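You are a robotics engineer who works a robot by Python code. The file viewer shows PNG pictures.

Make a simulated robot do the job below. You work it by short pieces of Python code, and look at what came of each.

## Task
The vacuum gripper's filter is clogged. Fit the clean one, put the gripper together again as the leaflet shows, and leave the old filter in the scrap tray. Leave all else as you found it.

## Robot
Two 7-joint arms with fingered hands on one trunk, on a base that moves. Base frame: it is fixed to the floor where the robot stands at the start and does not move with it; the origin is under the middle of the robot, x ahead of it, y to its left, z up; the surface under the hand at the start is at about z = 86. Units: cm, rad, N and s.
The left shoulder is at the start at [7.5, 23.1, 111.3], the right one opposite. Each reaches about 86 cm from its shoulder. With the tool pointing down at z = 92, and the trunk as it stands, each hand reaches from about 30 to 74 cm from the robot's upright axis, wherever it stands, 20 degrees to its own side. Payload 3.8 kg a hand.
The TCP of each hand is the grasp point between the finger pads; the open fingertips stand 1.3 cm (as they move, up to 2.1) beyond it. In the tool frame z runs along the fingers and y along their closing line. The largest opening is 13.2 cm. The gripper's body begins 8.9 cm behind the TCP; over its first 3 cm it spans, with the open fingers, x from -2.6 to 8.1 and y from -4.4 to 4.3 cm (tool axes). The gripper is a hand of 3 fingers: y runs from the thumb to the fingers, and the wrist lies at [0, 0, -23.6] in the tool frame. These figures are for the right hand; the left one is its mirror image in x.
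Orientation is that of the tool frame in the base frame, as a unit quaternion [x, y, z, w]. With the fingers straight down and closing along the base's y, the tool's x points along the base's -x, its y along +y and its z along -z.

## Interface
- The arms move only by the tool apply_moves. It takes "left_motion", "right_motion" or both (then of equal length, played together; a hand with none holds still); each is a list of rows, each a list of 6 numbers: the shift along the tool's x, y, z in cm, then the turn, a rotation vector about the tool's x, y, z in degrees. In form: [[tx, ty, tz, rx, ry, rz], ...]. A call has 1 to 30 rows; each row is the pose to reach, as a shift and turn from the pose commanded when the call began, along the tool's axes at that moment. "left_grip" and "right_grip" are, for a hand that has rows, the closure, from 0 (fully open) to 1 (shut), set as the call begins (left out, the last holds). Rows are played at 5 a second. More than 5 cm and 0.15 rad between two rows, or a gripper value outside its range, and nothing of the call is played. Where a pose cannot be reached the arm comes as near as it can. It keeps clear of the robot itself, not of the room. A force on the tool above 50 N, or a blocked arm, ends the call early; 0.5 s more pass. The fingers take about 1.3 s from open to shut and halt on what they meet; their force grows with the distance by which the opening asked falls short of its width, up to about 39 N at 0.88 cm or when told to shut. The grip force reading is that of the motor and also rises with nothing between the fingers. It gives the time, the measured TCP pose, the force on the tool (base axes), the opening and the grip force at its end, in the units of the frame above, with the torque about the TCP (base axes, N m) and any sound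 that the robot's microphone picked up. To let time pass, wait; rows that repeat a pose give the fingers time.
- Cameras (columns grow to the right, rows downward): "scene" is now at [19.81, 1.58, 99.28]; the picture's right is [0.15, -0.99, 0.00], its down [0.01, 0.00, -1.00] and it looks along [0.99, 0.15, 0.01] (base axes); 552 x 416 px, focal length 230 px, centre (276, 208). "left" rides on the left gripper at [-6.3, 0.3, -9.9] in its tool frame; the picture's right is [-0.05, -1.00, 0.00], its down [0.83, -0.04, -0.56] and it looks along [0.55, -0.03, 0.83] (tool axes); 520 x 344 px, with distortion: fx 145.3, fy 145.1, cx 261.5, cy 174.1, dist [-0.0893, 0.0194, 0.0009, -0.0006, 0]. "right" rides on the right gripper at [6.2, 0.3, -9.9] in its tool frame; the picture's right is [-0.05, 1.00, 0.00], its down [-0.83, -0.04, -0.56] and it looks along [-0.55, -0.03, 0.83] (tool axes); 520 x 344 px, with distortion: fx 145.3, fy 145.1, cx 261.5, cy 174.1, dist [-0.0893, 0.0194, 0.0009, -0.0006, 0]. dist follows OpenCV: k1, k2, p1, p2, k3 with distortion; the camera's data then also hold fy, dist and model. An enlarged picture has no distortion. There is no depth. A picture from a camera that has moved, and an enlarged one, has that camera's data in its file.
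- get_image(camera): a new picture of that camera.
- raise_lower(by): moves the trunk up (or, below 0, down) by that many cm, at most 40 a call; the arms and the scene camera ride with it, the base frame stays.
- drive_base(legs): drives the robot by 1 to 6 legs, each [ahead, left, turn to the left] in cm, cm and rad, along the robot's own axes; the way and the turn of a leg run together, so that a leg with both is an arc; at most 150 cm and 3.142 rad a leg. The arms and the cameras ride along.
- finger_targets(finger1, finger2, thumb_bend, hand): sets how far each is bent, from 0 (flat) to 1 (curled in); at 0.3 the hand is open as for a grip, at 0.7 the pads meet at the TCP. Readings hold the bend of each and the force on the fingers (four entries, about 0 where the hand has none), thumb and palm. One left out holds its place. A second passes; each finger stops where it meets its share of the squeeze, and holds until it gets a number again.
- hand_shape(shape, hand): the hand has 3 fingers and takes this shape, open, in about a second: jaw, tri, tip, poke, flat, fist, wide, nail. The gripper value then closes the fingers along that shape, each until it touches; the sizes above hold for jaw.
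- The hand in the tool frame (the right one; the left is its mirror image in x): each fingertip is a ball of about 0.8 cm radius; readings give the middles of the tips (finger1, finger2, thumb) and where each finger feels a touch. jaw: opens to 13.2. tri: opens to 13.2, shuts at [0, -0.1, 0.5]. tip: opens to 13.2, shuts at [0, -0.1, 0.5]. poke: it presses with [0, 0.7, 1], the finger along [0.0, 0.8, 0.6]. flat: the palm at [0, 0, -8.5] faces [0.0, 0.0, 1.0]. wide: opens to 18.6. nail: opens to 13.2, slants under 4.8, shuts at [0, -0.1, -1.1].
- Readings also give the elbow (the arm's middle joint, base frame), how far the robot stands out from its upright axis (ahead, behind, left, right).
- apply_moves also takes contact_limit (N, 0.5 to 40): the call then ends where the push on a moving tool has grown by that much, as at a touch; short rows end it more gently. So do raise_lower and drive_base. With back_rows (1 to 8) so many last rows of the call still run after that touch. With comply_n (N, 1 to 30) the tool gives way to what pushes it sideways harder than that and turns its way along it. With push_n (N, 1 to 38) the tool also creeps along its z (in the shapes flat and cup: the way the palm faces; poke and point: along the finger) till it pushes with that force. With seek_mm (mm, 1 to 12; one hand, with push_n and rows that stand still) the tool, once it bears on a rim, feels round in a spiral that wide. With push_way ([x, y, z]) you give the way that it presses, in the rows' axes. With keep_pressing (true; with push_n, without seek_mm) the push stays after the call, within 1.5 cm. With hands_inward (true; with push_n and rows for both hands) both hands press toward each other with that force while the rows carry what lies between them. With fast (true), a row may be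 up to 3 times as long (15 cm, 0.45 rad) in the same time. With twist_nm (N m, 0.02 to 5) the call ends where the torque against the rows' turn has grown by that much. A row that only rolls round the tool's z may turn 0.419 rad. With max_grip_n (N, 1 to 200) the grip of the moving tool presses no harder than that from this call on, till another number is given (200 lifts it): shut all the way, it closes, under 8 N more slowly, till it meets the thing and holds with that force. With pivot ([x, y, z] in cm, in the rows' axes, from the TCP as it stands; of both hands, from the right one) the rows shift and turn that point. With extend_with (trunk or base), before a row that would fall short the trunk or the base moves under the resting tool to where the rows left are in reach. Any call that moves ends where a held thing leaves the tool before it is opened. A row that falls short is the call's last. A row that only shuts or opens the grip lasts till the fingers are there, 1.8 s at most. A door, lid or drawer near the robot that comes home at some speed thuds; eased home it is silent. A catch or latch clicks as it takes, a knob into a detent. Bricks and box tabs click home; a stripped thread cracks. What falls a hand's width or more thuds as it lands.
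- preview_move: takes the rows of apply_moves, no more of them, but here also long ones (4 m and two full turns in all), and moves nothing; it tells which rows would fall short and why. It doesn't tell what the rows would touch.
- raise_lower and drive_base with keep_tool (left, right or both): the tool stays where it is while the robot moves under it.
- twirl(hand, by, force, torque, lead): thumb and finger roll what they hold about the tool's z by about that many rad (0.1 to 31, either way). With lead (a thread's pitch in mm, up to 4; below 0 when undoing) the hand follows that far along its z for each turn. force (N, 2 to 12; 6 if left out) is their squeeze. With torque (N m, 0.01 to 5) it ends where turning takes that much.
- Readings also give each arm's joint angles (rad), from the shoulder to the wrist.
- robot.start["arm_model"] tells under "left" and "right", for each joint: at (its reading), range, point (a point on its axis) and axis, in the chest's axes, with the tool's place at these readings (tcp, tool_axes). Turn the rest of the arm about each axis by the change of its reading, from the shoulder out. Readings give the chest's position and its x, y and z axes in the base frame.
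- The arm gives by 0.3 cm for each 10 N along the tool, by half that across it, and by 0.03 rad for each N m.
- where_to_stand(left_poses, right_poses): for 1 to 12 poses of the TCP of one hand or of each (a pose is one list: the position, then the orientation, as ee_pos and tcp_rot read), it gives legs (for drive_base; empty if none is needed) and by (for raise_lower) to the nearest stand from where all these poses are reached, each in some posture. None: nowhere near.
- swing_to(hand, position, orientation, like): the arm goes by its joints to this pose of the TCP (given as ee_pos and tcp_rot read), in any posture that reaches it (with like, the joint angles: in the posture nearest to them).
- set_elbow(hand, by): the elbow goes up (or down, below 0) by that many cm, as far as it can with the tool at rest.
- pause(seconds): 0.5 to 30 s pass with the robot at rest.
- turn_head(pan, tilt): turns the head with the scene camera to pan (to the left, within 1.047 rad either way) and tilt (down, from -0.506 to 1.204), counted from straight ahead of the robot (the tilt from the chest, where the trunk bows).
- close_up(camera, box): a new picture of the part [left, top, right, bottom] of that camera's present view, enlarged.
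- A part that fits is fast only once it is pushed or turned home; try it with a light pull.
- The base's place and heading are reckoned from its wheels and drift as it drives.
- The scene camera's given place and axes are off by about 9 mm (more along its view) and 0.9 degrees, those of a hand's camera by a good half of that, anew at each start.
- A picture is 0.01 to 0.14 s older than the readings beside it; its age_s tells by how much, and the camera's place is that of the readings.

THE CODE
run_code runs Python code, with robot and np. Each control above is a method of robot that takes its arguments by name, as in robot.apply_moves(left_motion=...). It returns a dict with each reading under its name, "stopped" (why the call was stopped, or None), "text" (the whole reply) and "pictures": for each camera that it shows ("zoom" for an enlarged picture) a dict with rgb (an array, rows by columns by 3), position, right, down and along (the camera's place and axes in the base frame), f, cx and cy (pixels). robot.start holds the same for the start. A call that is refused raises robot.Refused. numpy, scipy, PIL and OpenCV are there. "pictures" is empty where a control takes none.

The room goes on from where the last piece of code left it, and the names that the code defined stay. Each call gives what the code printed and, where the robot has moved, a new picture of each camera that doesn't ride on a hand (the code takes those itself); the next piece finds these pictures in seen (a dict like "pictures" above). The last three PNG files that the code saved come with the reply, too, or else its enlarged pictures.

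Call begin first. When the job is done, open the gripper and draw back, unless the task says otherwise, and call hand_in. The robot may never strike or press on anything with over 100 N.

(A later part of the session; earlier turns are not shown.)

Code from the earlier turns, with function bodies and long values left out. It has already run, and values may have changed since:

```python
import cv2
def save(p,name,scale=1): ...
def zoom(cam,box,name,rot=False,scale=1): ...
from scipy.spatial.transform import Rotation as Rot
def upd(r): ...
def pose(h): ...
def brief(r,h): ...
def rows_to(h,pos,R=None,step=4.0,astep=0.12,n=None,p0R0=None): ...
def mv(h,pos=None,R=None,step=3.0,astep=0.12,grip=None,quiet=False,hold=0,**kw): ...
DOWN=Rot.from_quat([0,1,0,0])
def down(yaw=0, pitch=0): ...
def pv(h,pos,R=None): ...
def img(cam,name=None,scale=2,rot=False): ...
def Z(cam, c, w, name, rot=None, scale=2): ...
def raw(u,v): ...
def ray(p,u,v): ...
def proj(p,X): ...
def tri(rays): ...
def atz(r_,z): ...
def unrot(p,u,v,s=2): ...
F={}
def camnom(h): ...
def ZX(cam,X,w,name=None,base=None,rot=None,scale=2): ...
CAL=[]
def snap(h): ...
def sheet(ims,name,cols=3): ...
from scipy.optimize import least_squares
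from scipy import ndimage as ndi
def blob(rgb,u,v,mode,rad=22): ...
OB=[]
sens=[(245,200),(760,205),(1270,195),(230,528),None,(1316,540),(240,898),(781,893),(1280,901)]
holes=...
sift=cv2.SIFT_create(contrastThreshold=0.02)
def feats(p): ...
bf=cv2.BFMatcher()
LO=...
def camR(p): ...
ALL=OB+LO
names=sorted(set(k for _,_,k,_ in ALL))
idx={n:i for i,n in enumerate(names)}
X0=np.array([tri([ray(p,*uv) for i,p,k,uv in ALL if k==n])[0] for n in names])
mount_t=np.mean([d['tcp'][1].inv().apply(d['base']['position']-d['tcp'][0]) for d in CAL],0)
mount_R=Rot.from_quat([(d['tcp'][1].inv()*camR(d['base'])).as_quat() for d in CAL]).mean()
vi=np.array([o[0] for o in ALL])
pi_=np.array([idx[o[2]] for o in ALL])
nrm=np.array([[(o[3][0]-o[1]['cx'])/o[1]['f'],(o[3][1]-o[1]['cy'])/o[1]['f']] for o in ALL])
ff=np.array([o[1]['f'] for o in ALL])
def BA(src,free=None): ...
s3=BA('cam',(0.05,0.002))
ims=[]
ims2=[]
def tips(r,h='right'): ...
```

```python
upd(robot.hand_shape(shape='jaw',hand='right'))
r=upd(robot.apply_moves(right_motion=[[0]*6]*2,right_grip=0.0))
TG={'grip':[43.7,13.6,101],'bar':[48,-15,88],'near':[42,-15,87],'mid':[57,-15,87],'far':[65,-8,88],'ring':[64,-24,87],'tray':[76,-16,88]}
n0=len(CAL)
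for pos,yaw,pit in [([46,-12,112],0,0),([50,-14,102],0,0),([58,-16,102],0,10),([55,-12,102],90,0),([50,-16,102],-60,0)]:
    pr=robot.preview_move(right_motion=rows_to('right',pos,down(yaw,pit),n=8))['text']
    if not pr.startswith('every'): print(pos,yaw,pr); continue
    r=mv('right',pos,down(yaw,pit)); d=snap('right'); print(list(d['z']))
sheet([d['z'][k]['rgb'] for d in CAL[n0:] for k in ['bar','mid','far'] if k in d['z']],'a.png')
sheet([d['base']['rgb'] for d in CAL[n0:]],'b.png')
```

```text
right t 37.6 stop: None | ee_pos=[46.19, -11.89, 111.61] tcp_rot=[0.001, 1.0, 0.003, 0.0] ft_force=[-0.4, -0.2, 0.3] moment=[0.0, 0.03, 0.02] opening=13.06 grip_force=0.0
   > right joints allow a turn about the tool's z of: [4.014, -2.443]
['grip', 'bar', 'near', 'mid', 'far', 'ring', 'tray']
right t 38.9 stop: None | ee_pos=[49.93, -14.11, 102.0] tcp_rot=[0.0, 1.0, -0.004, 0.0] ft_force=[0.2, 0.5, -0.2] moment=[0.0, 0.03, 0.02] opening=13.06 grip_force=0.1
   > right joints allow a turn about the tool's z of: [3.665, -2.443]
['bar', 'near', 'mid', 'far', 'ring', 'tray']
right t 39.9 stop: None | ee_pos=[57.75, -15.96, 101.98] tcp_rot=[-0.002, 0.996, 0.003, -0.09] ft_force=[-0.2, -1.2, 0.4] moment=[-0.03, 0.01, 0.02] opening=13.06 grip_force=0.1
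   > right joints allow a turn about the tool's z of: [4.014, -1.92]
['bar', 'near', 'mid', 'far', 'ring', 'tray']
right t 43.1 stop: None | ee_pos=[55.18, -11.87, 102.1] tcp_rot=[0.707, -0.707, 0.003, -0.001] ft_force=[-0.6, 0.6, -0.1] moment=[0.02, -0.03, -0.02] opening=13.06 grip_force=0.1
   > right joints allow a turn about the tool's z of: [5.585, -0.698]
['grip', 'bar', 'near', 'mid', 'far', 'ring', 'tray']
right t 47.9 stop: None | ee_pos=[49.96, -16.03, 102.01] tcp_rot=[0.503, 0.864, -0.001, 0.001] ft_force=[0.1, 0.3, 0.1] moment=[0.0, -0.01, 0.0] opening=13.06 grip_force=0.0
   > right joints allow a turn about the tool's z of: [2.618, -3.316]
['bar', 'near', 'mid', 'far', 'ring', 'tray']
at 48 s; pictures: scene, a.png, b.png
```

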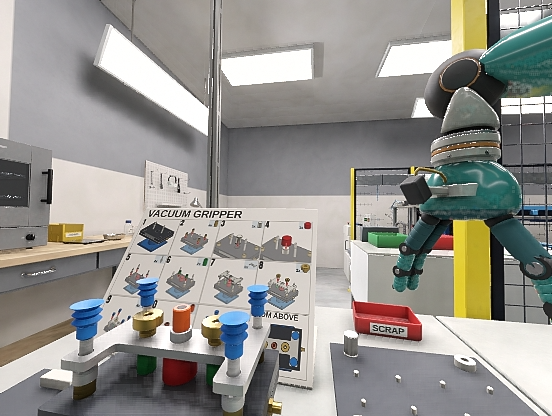

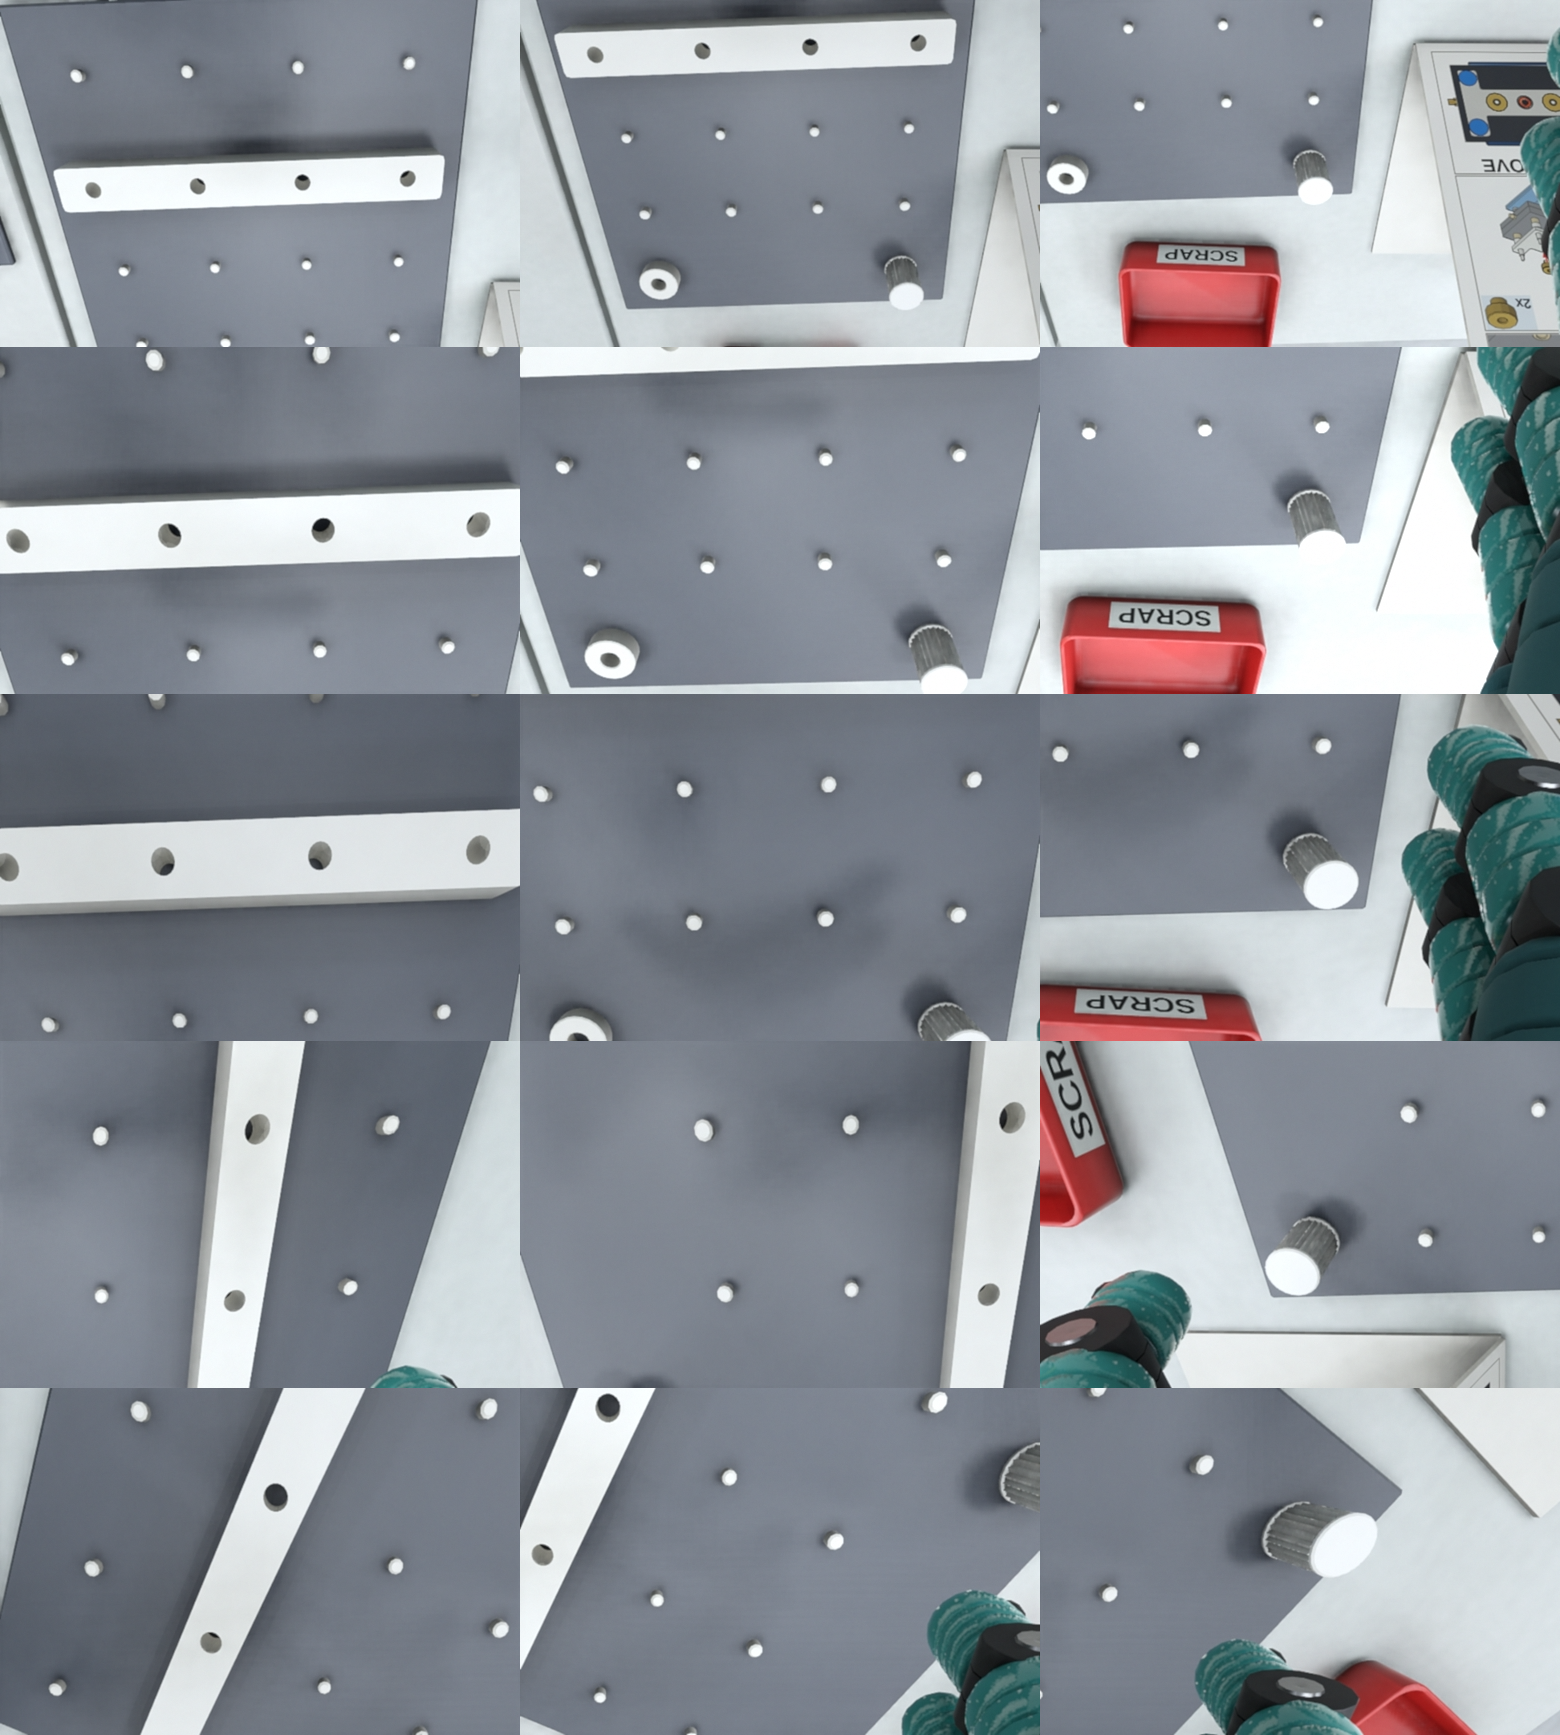

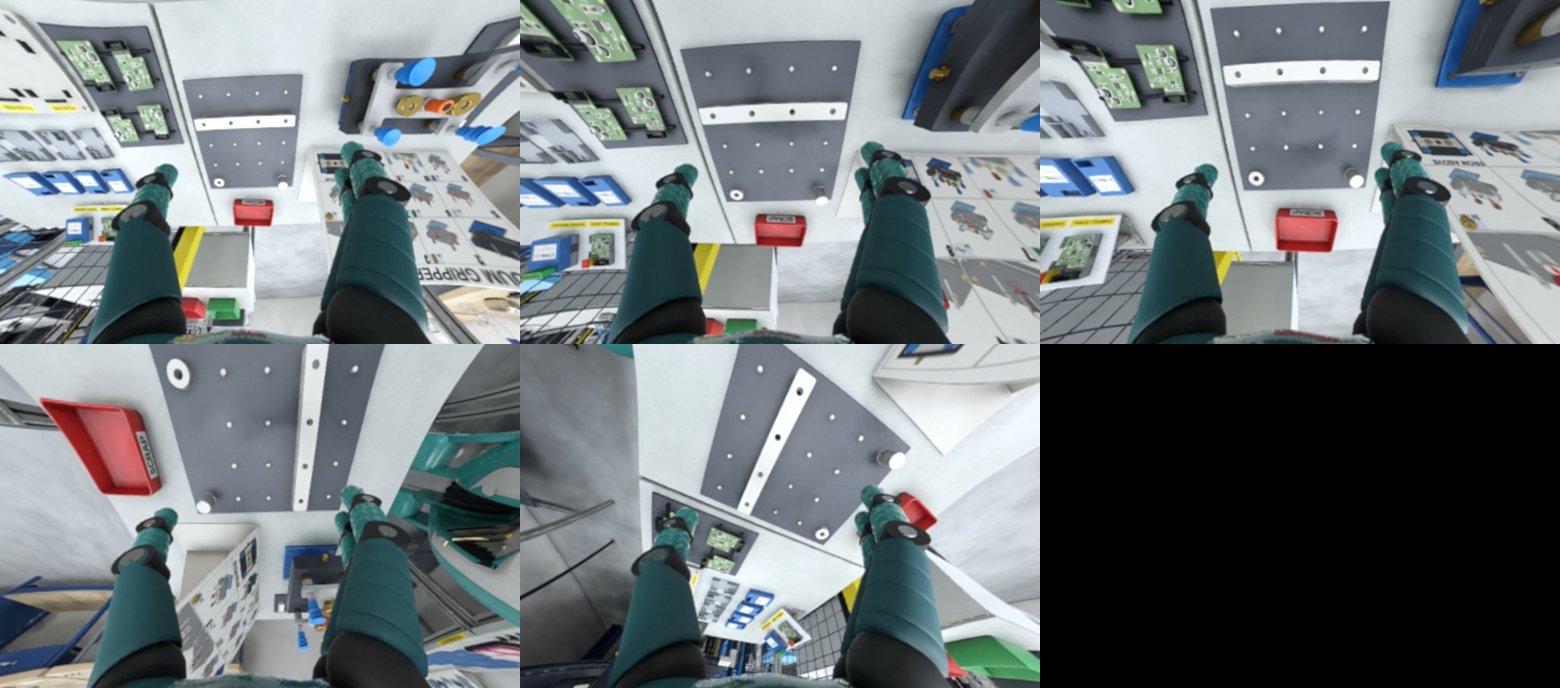

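```python
MT={'right':mount_t,'left':None}; MR={'right':mount_R}
CORR={'right':s3.x[:6].copy()}
def avgcam(p,tcp,h):
    p1=np.asarray(p['position'],float); R1=camR(p)
    if tcp is None: return p1,R1
    p2=tcp[0]+tcp[1].apply(MT[h]); R2=tcp[1]*MR[h]
    return (p1+p2)/2, Rot.from_quat([R1.as_quat(),R2.as_quat()]).mean()
def withpose(p,c,R):
    q=dict(p); M=R.as_matrix(); q['position']=c; q['right'],q['down'],q['along']=M[:,0],M[:,1],M[:,2]; return q
def fix(p,h='right',tcp=None):
    c,R=avgcam(p,tcp,h); x=CORR[h]
    return withpose(p,c+R.apply(x[:3]),R*Rot.from_rotvec(x[3:6]))
d=CAL[n0]; pb=fix(d['z']['bar'],tcp=d['tcp']); pm=fix(d['z']['mid'],tcp=d['tcp'])
W0={}
for j,uv in enumerate([(409,63),(298,67),(187,72),(77,76)]): W0['a%d'%j]=atz(ray(pb,*uv),87.6)
for j,uv in enumerate([(909,129),(814,132),(720,134),(626,138)]): W0['b%d'%j]=atz(ray(pm,uv[0]-520,uv[1]),87.6)
for j,uv in enumerate([(904,206),(818,209),(731,212),(645,214)]): W0['c%d'%j]=atz(ray(pm,uv[0]-520,uv[1]),87.6)
W0['ring']=atz(ray(pm,659-520,284),88.2); W0['filt']=atz(ray(pm,906-520,296),90)
X3=s3.x[6:6+3*len(names)].reshape(-1,3)
for j in range(4): W0['h%d'%j]=X3[idx['h%d'%j]]
for k,v in W0.items(): print(k,v)
def pintop(rgb,u,v,rad=18,frac=0.86):
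    a=np.asarray(rgb).astype(float).mean(2); H,W=a.shape
    if not(rad<u<W-rad and rad<v<H-rad): return None
    x0,y0=int(u-rad),int(v-rad); g=a[y0:y0+2*rad+1,x0:x0+2*rad+1]
    bg=np.median(g); mx=ndi.gaussian_filter(g,1).max()
    if mx-bg<50 or bg>170: return None
    m=g>bg+frac*(mx-bg)*0.9; L,n=ndi.label(m); iy,ix=np.unravel_index(ndi.gaussian_filter(g,1).argmax(),g.shape); mm=L==L[iy,ix]
    if L[iy,ix]==0 or mm[0].any() or mm[-1].any() or mm[:,0].any() or mm[:,-1].any(): return None
    yy,xx=np.nonzero(mm); return np.array([xx.mean()+x0+.5,yy.mean()+y0+.5])
OB2=[]
for i,d in enumerate(CAL):
    seen_=set()
    for key,p in d['z'].items():
        if key.startswith('leaf') or key=='grip': continue
        q=fix(p,tcp=d['tcp'])
        for n,X in W0.items():
            if n in seen_ or n in('filt',): continue
            u,v=proj(q,X)
            if not(25<u<495 and 25<v<322): continue
            if n[0] in 'abc': b=pintop(p['rgb'],u,v,22)
            elif n[0]=='h' and i>=n0:
                a=np.asarray(p['rgb']).astype(float).mean(2); x0,y0=int(u-22),int(v-22); g=a[y0:y0+45,x0:x0+45]
                m=g<np.percentile(g,80)-25; L,_=ndi.label(m); l=L[22,22]; b=None
                if l:
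                    mm=ndi.binary_fill_holes(L==l)
                    if not(mm[0].any() or mm[-1].any() or mm[:,0].any() or mm[:,-1].any()):
                        yy,xx=np.nonzero(mm); b=np.array([xx.mean()+x0+.5,yy.mean()+y0+.5])
            else: b=None
            if b is not None: OB2.append((i,p,n,b)); seen_.add(n)
def fullBA(ALL,views,h='right',sp=0.04,sr=0.001,fixed={},verbose=True,flat=[]):
    names=sorted(set(o[2] for o in ALL)); idx={n:i for i,n in enumerate(names)}
    vi=np.array([o[0] for o in ALL]); pi_=np.array([idx[o[2]] for o in ALL])
    nrm=np.array([[(o[3][0]-o[1]['cx'])/o[1]['f'],(o[3][1]-o[1]['cy'])/o[1]['f']] for o in ALL]); ff=np.array([o[1]['f'] for o in ALL])
    X0=np.array([fixed[n] if n in fixed else tri([ray(fix(o[1],h,views[o[0]]['tcp']),*o[3]) for o in ALL if o[2]==n])[0] for n in names])
    cc=[avgcam(d['base'],d['tcp'],h) for d in views]; Cp=np.array([c[0] for c in cc]); CR=Rot.from_quat([c[1].as_quat() for c in cc]); nv=len(views); N=len(names)
    fi=[idx[n] for n in fixed if n in idx]
    def res(x):
        X=x[6:6+3*N].reshape(-1,3); e=x[6+3*N:].reshape(nv,6)
        p=Cp+CR.apply(x[:3])+e[:,:3]; R=Rot.from_rotvec(e[:,3:])*CR*Rot.from_rotvec(x[3:6])
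        c=R[vi].inv().apply(X[pi_]-p[vi])
        ex=[(X[fi]-X0[fi]).ravel()/0.01]
        for grp in flat:
            z=X[[idx[n] for n in grp if n in idx],2]; ex.append((z-z.mean())/0.02)
        return np.concatenate([((c[:,:2]/c[:,2:]-nrm)*ff[:,None]).ravel()/0.4,e[:,:3].ravel()/sp,e[:,3:].ravel()/sr,x[:3]/0.5,x[3:6]/0.01]+ex)
    s=least_squares(res,np.r_[CORR[h],X0.ravel(),np.zeros(6*nv)],loss='soft_l1',f_scale=2.0,x_scale='jac')
    r=res(s.x)[:2*len(ALL)].reshape(-1,2)*0.4
    C=np.linalg.pinv(s.jac.T@s.jac)
    if verbose: print('dt',s.x[:3],'+-',np.sqrt(np.diag(C))[:3],'drot',np.degrees(s.x[3:6]),'+-',np.degrees(np.sqrt(np.diag(C))[3:6]),'rms',np.sqrt((r**2).mean()),'med',np.median(np.abs(r)))
    return s.x[:6],dict(zip(names,s.x[6:6+3*N].reshape(-1,3))),s.x[6+3*N:].reshape(nv,6),np.linalg.norm(r,axis=1)
ALL=OB+LO+OB2
flat=[['h%d'%j for j in range(4)],['b%d'%j for j in range(4)],['c%d'%j for j in range(4)],['a%d'%j for j in range(4)]]
x,Wm,E,rr=fullBA(ALL,CAL,flat=flat)
ALL=[o for o,e in zip(ALL,rr) if e<2.0]; print(len(rr),len(ALL))
x,Wm,E,rr=fullBA(ALL,CAL,flat=flat)
CORR['right']=x
for k,v in Wm.items():
    if not k.startswith('leaf'): print(k,v,sum(o[2]==k for o in ALL))
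print(E*[1,1,1,57.3,57.3,57.3])
```

```text
a0 [42.516 -6.016 87.6  ]
a1 [ 42.366 -11.983  87.6  ]
a2 [ 42.262 -17.98   87.6  ]
a3 [ 42.113 -23.943  87.6  ]
b0 [53.743 -6.244 87.6  ]
b1 [ 53.584 -12.265  87.6  ]
b2 [ 53.361 -18.23   87.6  ]
b3 [ 53.272 -24.232  87.6  ]
c0 [59.304 -6.426 87.6  ]
c1 [ 59.177 -12.351  87.6  ]
c2 [ 59.046 -18.365  87.6  ]
c3 [ 58.84  -24.313  87.6  ]
ring [ 64.439 -24.423  88.2  ]
filt [65.286 -6.451 90.   ]
h0 [48.17  -6.144 89.175]
h1 [ 48.037 -12.156  89.175]
h2 [ 47.909 -18.162  89.172]
h3 [ 47.777 -24.17   89.17 ]
dt [ 0.461 -0.06   0.504] +- [0.028 0.067 0.095] drot [0.119 0.054 0.283] +- [0.041 0.045 0.055] rms 0.5517968571204267 med 0.08796999920383299
522 521
dt [ 0.461 -0.059  0.502] +- [0.028 0.067 0.095] drot [0.12  0.054 0.282] +- [0.041 0.045 0.055] rms 0.15092547727423122 med 0.08679799838597337
a0 [42.571 -5.943 87.326] 11
a1 [ 42.429 -11.943  87.329] 14
a2 [ 42.29  -17.94   87.324] 13
a3 [ 42.149 -23.952  87.322] 8
b0 [53.783 -6.197 87.337] 10
b1 [ 53.643 -12.196  87.336] 14
b2 [ 53.494 -18.2    87.337] 14
b3 [ 53.359 -24.199  87.34 ] 11
c0 [59.386 -6.337 87.319] 14
c1 [ 59.249 -12.333  87.315] 14
c2 [ 59.098 -18.333  87.325] 13
c3 [ 58.957 -24.337  87.326] 13
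h0 [48.151 -6.062 88.899] 11
h1 [ 48.008 -12.067  88.903] 14
h2 [ 47.868 -18.073  88.901] 13
h3 [ 47.727 -24.081  88.9  ] 9
sen [ 43.79   13.726 101.786] 8
[[ 0.012  0.055 -0.037  0.023 -0.013  0.066]
 [-0.003 -0.007  0.03  -0.     0.026  0.008]
 [ 0.012 -0.059 -0.017 -0.026 -0.017 -0.041]
 [-0.018  0.048  0.04   0.023 -0.009  0.04 ]
 [ 0.012 -0.016 -0.033  0.01  -0.009  0.005]
 [-0.047  0.072  0.009  0.076  0.038 -0.007]
 [ 0.004  0.002  0.011 -0.003  0.008  0.018]
 [-0.038 -0.066 -0.026 -0.03   0.016 -0.052]
 [ 0.027  0.012  0.046 -0.012 -0.004 -0.02 ]
 [ 0.005 -0.017  0.016 -0.029 -0.013  0.037]
 [-0.047 -0.042 -0.017 -0.029  0.046 -0.051]
 [ 0.044 -0.001 -0.041  0.001 -0.044 -0.042]
 [-0.002 -0.014 -0.014 -0.006  0.011 -0.012]
 [ 0.033  0.041  0.036  0.017 -0.034  0.045]]
at 48 s; pictures: none, as the robot has not moved
```

```python
def viewcam(i,p,h='right'):
    c,R=avgcam(CAL[i]['base'],CAL[i]['tcp'],h); x=CORR[h]
    return withpose(p,c+R.apply(x[:3])+E[i,:3],Rot.from_rotvec(E[i,3:])*R*Rot.from_rotvec(x[3:6]))
def projN(p,X):
    d=np.asarray(X,float)-np.asarray(p['position']); z=d@np.asarray(p['along'])
    return np.stack([p['cx']+p['f']*(d@np.asarray(p['right']))/z,p['cy']+p['f']*(d@np.asarray(p['down']))/z],-1)
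def circ(c,r,n=48,th=None):
    th=np.linspace(0,2*np.pi,n,endpoint=False) if th is None else th
    return np.c_[c[0]+r*np.cos(th),c[1]+r*np.sin(th),np.full(len(th),c[2])]
def fitcirc(ps,c,r,srch=(8,4,2.5),fixz=False,fixr=False,name=None,minc=12):
    x=np.r_[c,r].astype(float); th=np.linspace(0,2*np.pi,48,endpoint=False)
    ims=[ndi.gaussian_filter(np.asarray(p['rgb']).astype(float),(0.8,0.8,0)) for p in ps]
    for s in srch:
        M=[]
        for p,a in zip(ps,ims):
            uv=projN(p,circ(x[:3],x[3],th=th)); t=projN(p,circ(x[:3],x[3],th=th+.01))-uv; t/=np.linalg.norm(t,axis=1)[:,None]; n=np.c_[t[:,1],-t[:,0]]
            ss=np.arange(-s-1,s+1.01,0.25); Q=uv[:,None,:]+ss[None,:,None]*n[:,None,:]-.5
            v=np.stack([ndi.map_coordinates(a[...,k],[Q[...,1],Q[...,0]],order=1,mode='nearest') for k in range(3)],-1)
            g=np.linalg.norm(v[:,8:]-v[:,:-8],axis=2); j=g.argmax(1); off=ss[4:-4][j]
            ok=(g.max(1)>minc)&(j>0)&(j<g.shape[1]-1)&(uv[:,0]>4)&(uv[:,0]<a.shape[1]-4)&(uv[:,1]>4)&(uv[:,1]<a.shape[0]-4)
            M.append((p,th[ok],(uv+off[:,None]*n)[ok],n[ok]))
        free=[0,1]+([] if fixz else [2])+([] if fixr else [3])
        def res(y):
            xx=x.copy(); xx[free]=y
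            return np.concatenate([((projN(p,circ(xx[:3],xx[3],th=t))-q)*n).sum(1) for p,t,q,n in M if len(t)])
        so=least_squares(res,x[free],loss='cauchy',f_scale=0.7); x[free]=so.x
    rr=res(so.x)
    return x,float(np.median(np.abs(rr))),len(rr)
def overlay(p,circs,scale=2,rot=False,pts=[]):
    a=cv2.resize(np.asarray(p['rgb']).astype(np.uint8),None,fx=scale,fy=scale,interpolation=cv2.INTER_CUBIC)
    for c in circs:
        uv=projN(p,circ(c[:3],c[3],36))*scale-.5
        for u,v in uv: cv2.circle(a,(int(round(u)),int(round(v))),1,(255,0,255),-1)
    for X in pts:
        u,v=projN(p,np.array(X))*scale-.5; cv2.drawMarker(a,(int(round(u)),int(round(v))),(255,0,0),cv2.MARKER_CROSS,10,1)
    return a[::-1,::-1].copy() if rot else a
gp=[viewcam(i,CAL[i]['z']['grip']) for i in [0,1,2,3,5,6,7,8]]
off=Wm['sen']-F['sen']; G={}
for k,r in [('cFL',1.2),('cFR',1.2),('cNL',1.2),('cNR',1.2),('nL',0.42),('nR',0.42),('sen',0.46)]:
    x,m,n=fitcirc(gp,F[k]+off,r,srch=(10,6,4,2.5) if k[0]=='c' else (4,3,2)); G[k]=x; print(k,x,m,n)
for k in ['nL','nR']:
    x,m,n=fitcirc(gp,G[k][:3],1.35,srch=(5,3,2)); G[k+'o']=x; print(k,'outer',x,m,n)
x,m,n=fitcirc(gp,G['sen'][:3],0.75,srch=(4,3,2)); G['seno']=x; print('sen outer',x,m,n)
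fp=[viewcam(i,CAL[i]['z']['far']) for i in [9,11,12,13,5]]
x,m,n=fitcirc(fp,[65.35,-6.4,89.7],0.95,srch=(10,6,4,2.5)); G['filt']=x; print('filt',x,m,n)
rp=[viewcam(i,CAL[i]['z']['ring']) for i in range(9,14)]
x,m,n=fitcirc(rp,[64.45,-24.45,87.9],0.45,srch=(6,4,2.5)); G['ring']=x; print('ring',x,m,n)
x,m,n=fitcirc(rp,x[:3],1.3,srch=(6,4,2.5)); G['ringo']=x; print('ring outer',x,m,n)
sheet([overlay(p,G.values(),2) for p in [gp[1],gp[3],fp[1],rp[2]]],'a.png',2)
```

```text
cFL [ 47.759  20.638 102.991   1.242] 0.24520995182643276 360
cFR [ 47.43    6.631 102.991   1.246] 0.24825405404767706 299
cNL [ 40.151  20.817 102.985   1.242] 0.25168584264272154 270
cNR [ 39.82    6.813 102.992   1.247] 0.2627496829756751 322
nL [ 43.891  17.527 100.497   0.301] 0.2092388473414581 372
nR [ 43.656   9.975 100.727   0.306] 0.43058181641666426 310
sen [ 43.796  13.725 101.786   0.485] 0.2448559146331581 384
nL outer [ 43.879  17.519 100.768   1.354] 0.4695385849335933 334
nR outer [ 43.729   9.899 100.761   1.388] 0.5249953161175928 349
sen outer [ 43.794  13.724 101.669   0.846] 0.21486681618422732 310
filt [64.956 -6.466 90.208  1.206] 0.2468330261397877 240
ring [ 64.513 -24.462  87.882   0.542] 0.23499974750403735 240
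ring outer [ 64.511 -24.457  87.884   1.402] 0.2478210709352106 240
at 48 s; pictures: none, as the robot has not moved
```

View /workdir/runs/start0/a.png

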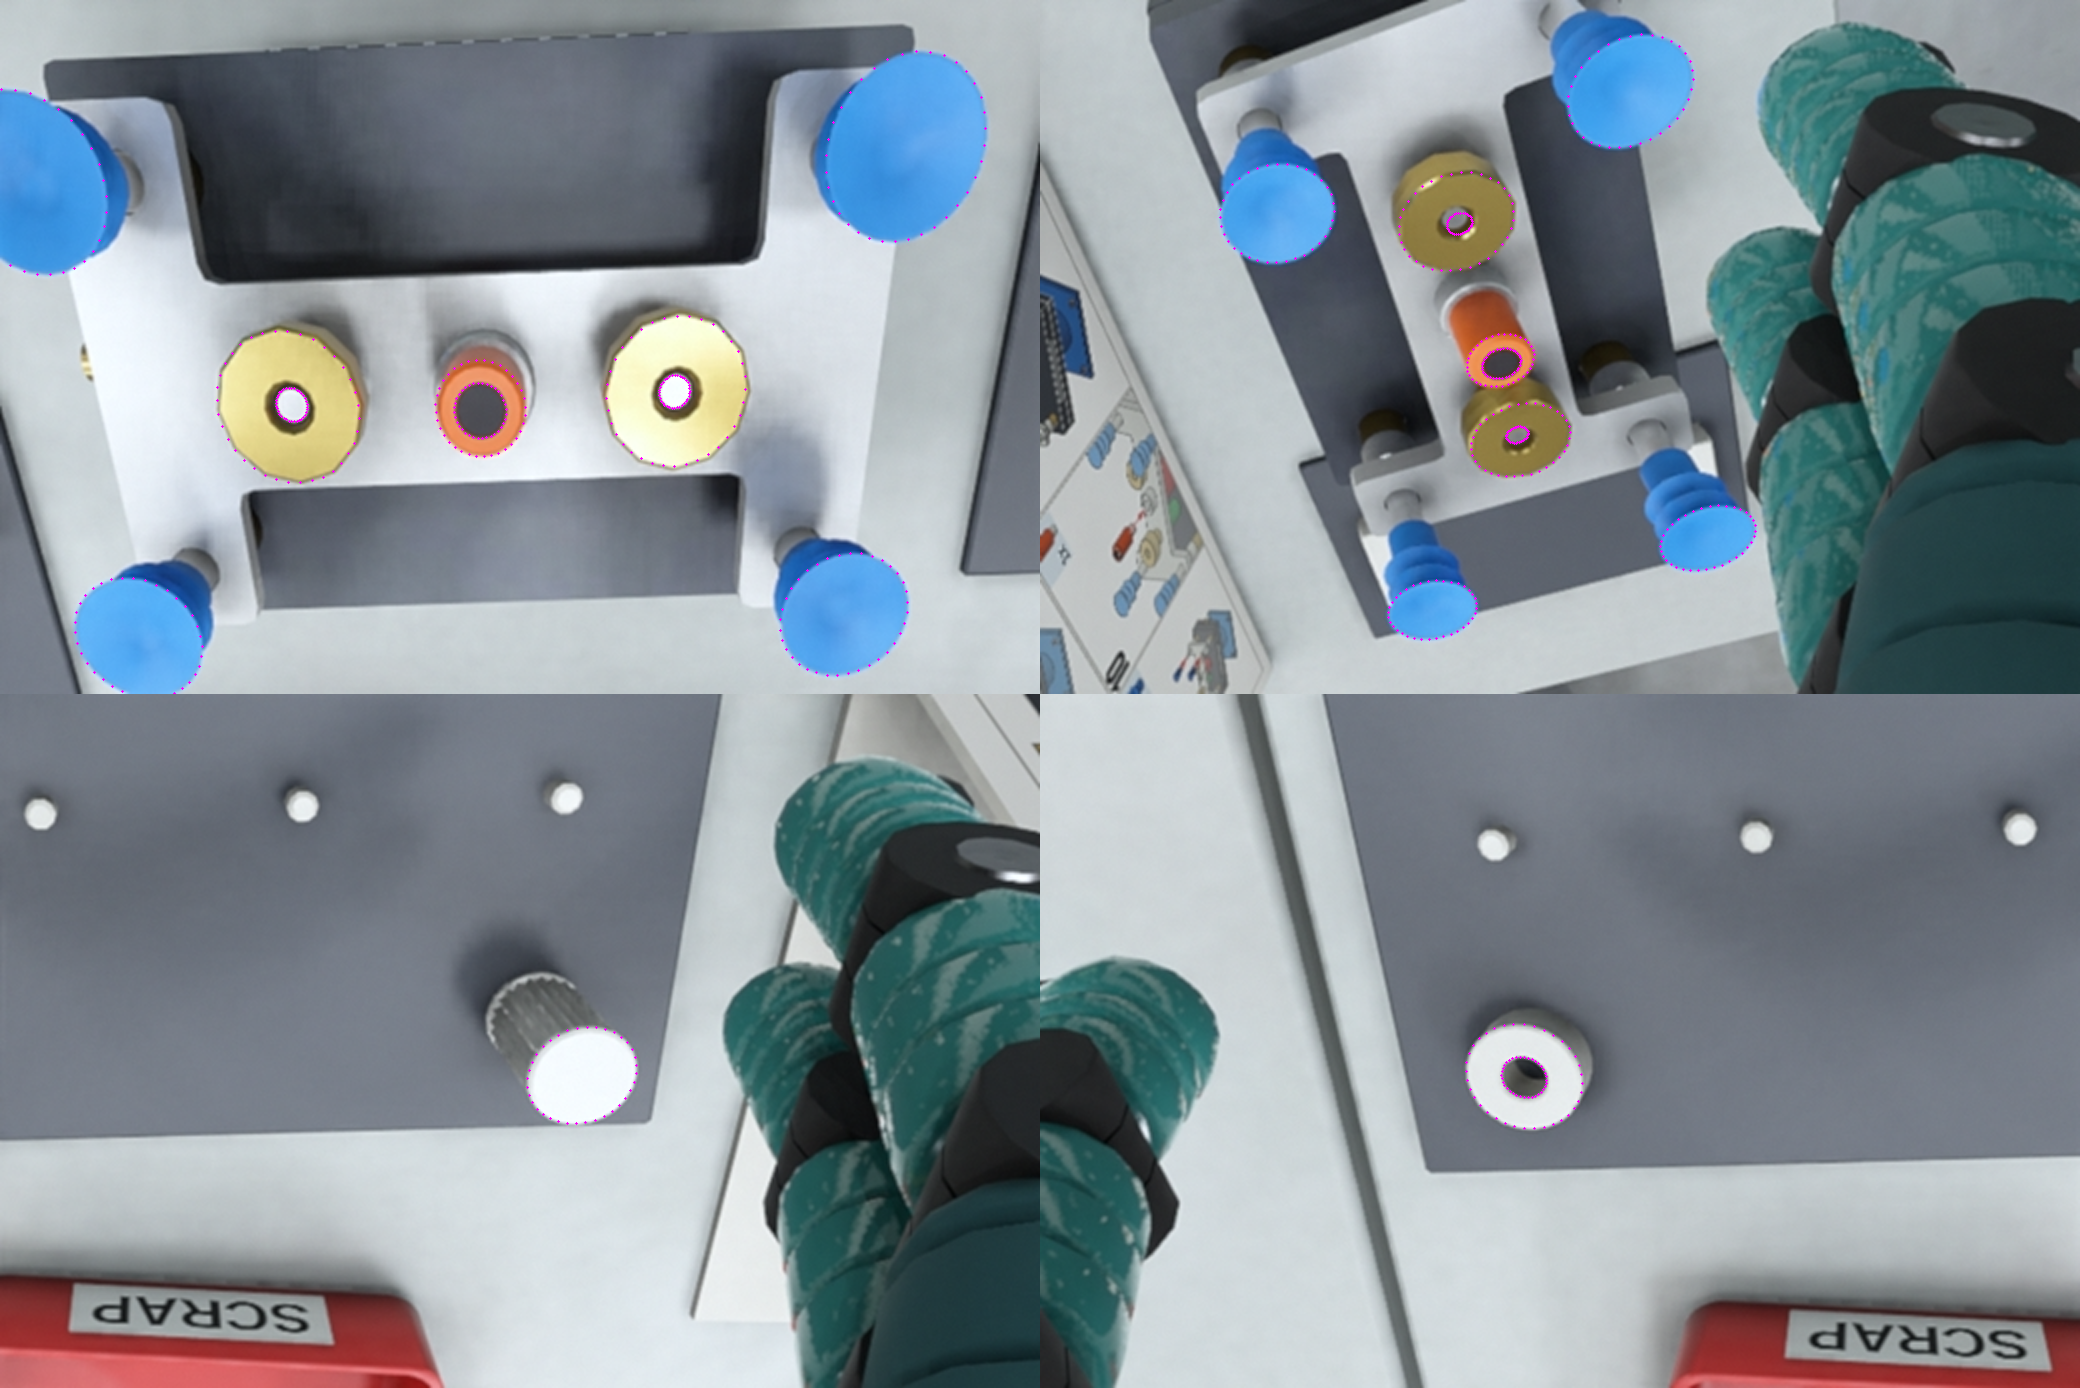

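```python
r=mv('right',[48,-14,108],DOWN)
SCH=[ZX('scene',[43.8,13.7,100],230), ZX('scene',[55,-14,87],230)]
r=upd(robot.raise_lower(by=-9,keep_tool='both')); print(r['text'])
r=upd(robot.turn_head(pan=0.45,tilt=0.0)); print(r['head pan, tilt'])
b=camnom('scene'); print({k:v for k,v in b.items() if k!='rgb'})
REF={}
REF['all']=ZX('scene',[42.5,14.5,99],200,'a.png',base=b)
REF['mid']=ZX('scene',[43.8,13.7,99],92,'b.png',base=b)
REF['R']=ZX('scene',[41.5,7,99.5],92,'c.png',base=b)
REF['L']=ZX('scene',[41.5,20,99.5],92,base=b)
```

```text
right t 50.1 stop: None | ee_pos=[48.11, -14.11, 108.12] tcp_rot=[-0.005, 1.0, -0.001, -0.003] ft_force=[0.4, -0.6, -0.1] moment=[0.0, 0.01, -0.01] opening=13.06 grip_force=0.0
   > right joints allow a turn about the tool's z of: [3.665, -2.443]
time: 51.1
left_ee_pos: [35.69, 44.24, 120.24]
left_tcp_rot: [0.0, 1.0, 0.0, 0.002]
left_ft_force: [0.1, 0.3, -0.1]
left_moment: [0.03, 0.02, -0.01]
left_opening: 13.19
left_grip_force: 0.0
left_shape: jaw
left_bend: [0.3, 0.3, 0.3]
left_finger forces: [0.1, 0.1, 0.1, 0.0, 0.0, 0.0]
left_fingertips: [[-1.21, 7.45, 0.57], [1.27, 7.31, 0.51], [0.01, -7.57, 0.31]]
left_joint angles: [2.292, 1.815, -1.536, 1.709, -1.15, 1.995, -1.138]
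left_elbow: [10.52, 53.08, 130.41]
left hand out of reach, approached as far as the arm can: row 1
right_ee_pos: [48.15, -14.14, 108.12]
right_tcp_rot: [-0.003, 1.0, 0.0, -0.001]
right_ft_force: [0.9, -0.8, 0.0]
right_moment: [-0.01, 0.0, -0.01]
right_opening: 13.06
right_grip_force: 0.0
right_shape: jaw
right_bend: [0.3, 0.3, 0.31]
right_finger forces: [0.1, 0.1, 0.0, 0.0, 0.0, 0.1]
right_fingertips: [[1.17, 7.39, 0.49], [-1.17, 7.37, 0.52], [-0.02, -7.5, 0.41]]
right_joint angles: [1.922, 1.012, -1.278, 1.641, 1.861, -1.689, -0.506]
right_elbow: [31.54, -38.5, 127.26]
trunk travel left (down, up): [-45.8, 2.3]
robot x, y, heading: [0.05, 0.01, -0.003]
stands out: [53.0, 28.0, 60.0, 45.2]
chest position: [0.08, 0.05, 116.42]
chest axes: [[0.9757, 0.0, -0.2192], [0.0, 1.0, 0.0], [0.2192, 0.0, 0.9757]]
head pan, tilt: [0.155, -0.012]
[0.45, 0.002]
{'position': array([ 19.99,   4.48, 108.7 ]), 'right': array([ 0.436, -0.9  ,  0.   ]), 'down': array([-0.001, -0.001, -1.   ]), 'along': array([ 0.9  ,  0.436, -0.002]), 'f': 230.1, 'cx': 276.0, 'cy': 208.0, 'age_s': 0.035}
at 52 s; pictures: scene, a.png, b.png, c.png
```

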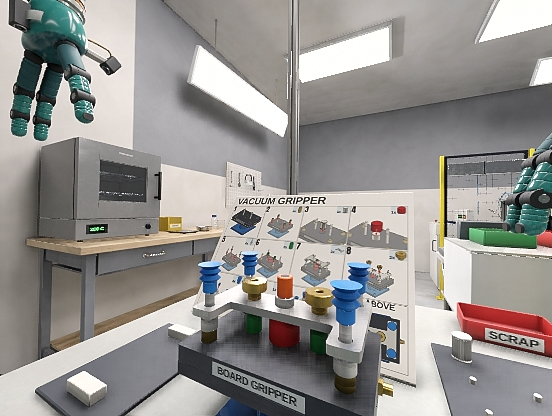

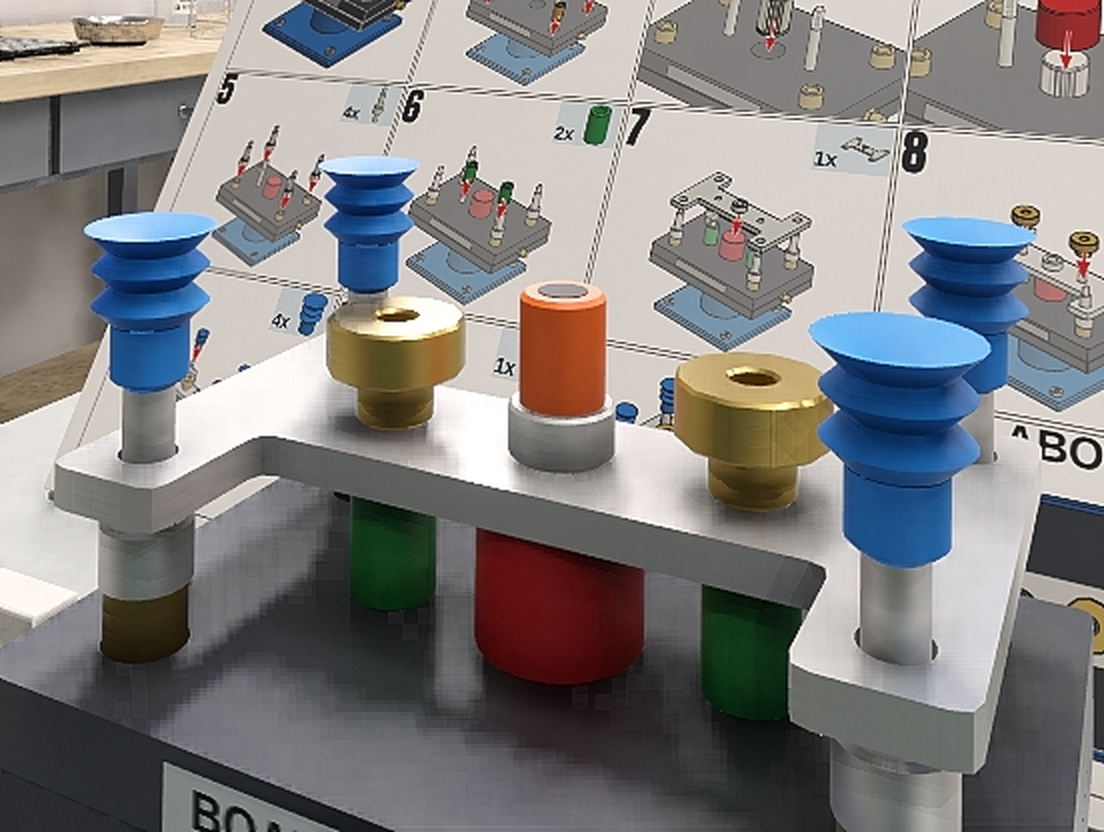

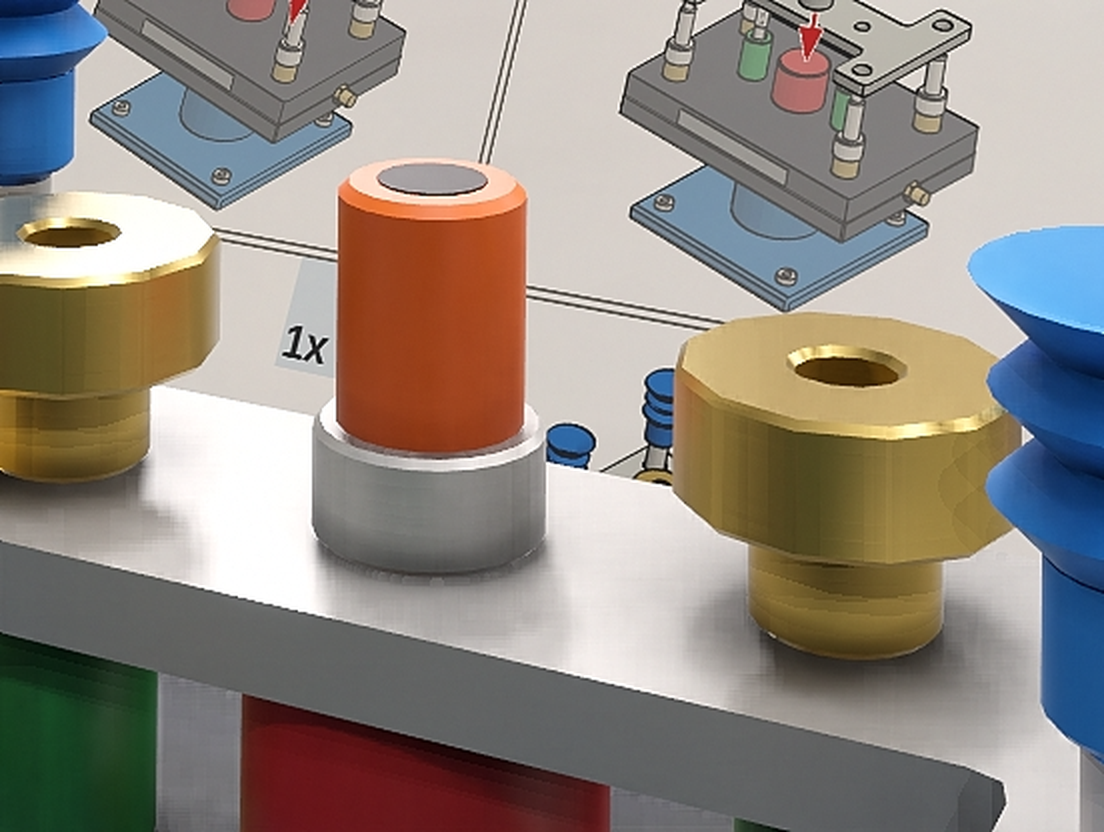

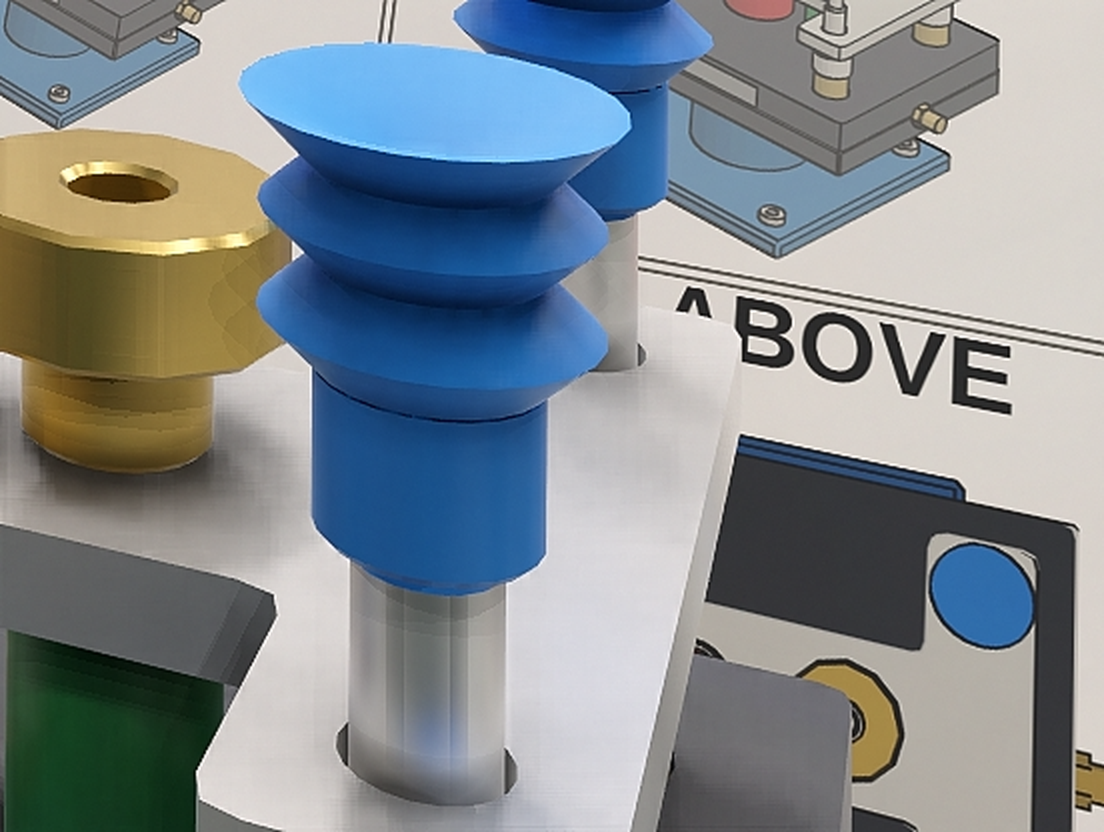

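```python
SCM=[REF['all']]
r=mv('left',[42,42,110],DOWN)
r=upd(robot.raise_lower(by=-6,keep_tool='both')); print(r['text'])
b=camnom('scene'); print({k:v for k,v in b.items() if k!='rgb'})
REF={}
REF['all']=ZX('scene',[42.5,14.5,99],200,'a.png',base=b)
REF['mid']=ZX('scene',[43.8,13.7,98.5],100,'b.png',base=b)
REF['R']=ZX('scene',[41.5,7,99.3],110,'c.png',base=b)
REF['L']=ZX('scene',[41.5,20,99.3],100,base=b)
```

```text
left t 53.9 stop: None | ee_pos=[41.77, 41.86, 109.96] tcp_rot=[-0.001, 1.0, 0.0, -0.001] ft_force=[0.6, 0.3, -0.1] moment=[0.03, -0.01, -0.02] opening=13.19 grip_force=0.1
   > left joints allow a turn about the tool's z of: [1.92, -4.014]
time: 55.5
left_ee_pos: [41.69, 41.75, 109.93]
left_tcp_rot: [-0.001, 1.0, 0.0, 0.001]
left_ft_force: [0.3, 0.7, -0.2]
left_moment: [0.02, 0.0, 0.02]
left_opening: 13.19
left_grip_force: 0.0
left_shape: jaw
left_bend: [0.3, 0.3, 0.3]
left_finger forces: [0.1, 0.1, 0.0, 0.0, 0.0, 0.0]
left_fingertips: [[-1.21, 7.45, 0.57], [1.27, 7.31, 0.51], [0.01, -7.57, 0.31]]
left_joint angles: [2.377, 1.803, -1.487, 1.749, -1.18, 1.922, -1.066]
left_elbow: [16.36, 52.76, 122.32]
right_ee_pos: [47.98, -14.13, 108.25]
right_tcp_rot: [-0.003, 1.0, -0.001, -0.001]
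right_ft_force: [0.1, -0.2, 0.5]
right_moment: [0.03, -0.01, 0.01]
right_opening: 13.06
right_grip_force: 0.1
right_shape: jaw
right_bend: [0.3, 0.3, 0.31]
right_finger forces: [0.1, 0.1, 0.1, 0.1, 0.0, 0.0]
right_fingertips: [[1.17, 7.39, 0.49], [-1.17, 7.37, 0.52], [-0.02, -7.5, 0.41]]
right_joint angles: [2.194, 1.089, -1.164, 1.672, 1.943, -1.857, -0.424]
right_elbow: [34.12, -38.69, 122.21]
trunk travel left (down, up): [-39.8, 8.3]
robot x, y, heading: [0.06, 0.01, -0.003]
stands out: [52.9, 28.0, 59.7, 45.6]
chest position: [3.37, 0.08, 109.96]
chest axes: [[0.9135, 0.0, -0.4068], [0.0, 1.0, 0.0], [0.4068, 0.0, 0.9135]]
head pan, tilt: [0.45, 0.002]
{'position': array([ 19.1 ,   4.48, 100.39]), 'right': array([ 0.436, -0.9  ,  0.   ]), 'down': array([-0.001, -0.001, -1.   ]), 'along': array([ 0.9  ,  0.436, -0.002]), 'f': 230.1, 'cx': 276.0, 'cy': 208.0, 'age_s': 0.042}
at 56 s; pictures: scene, a.png, b.png, c.png
```

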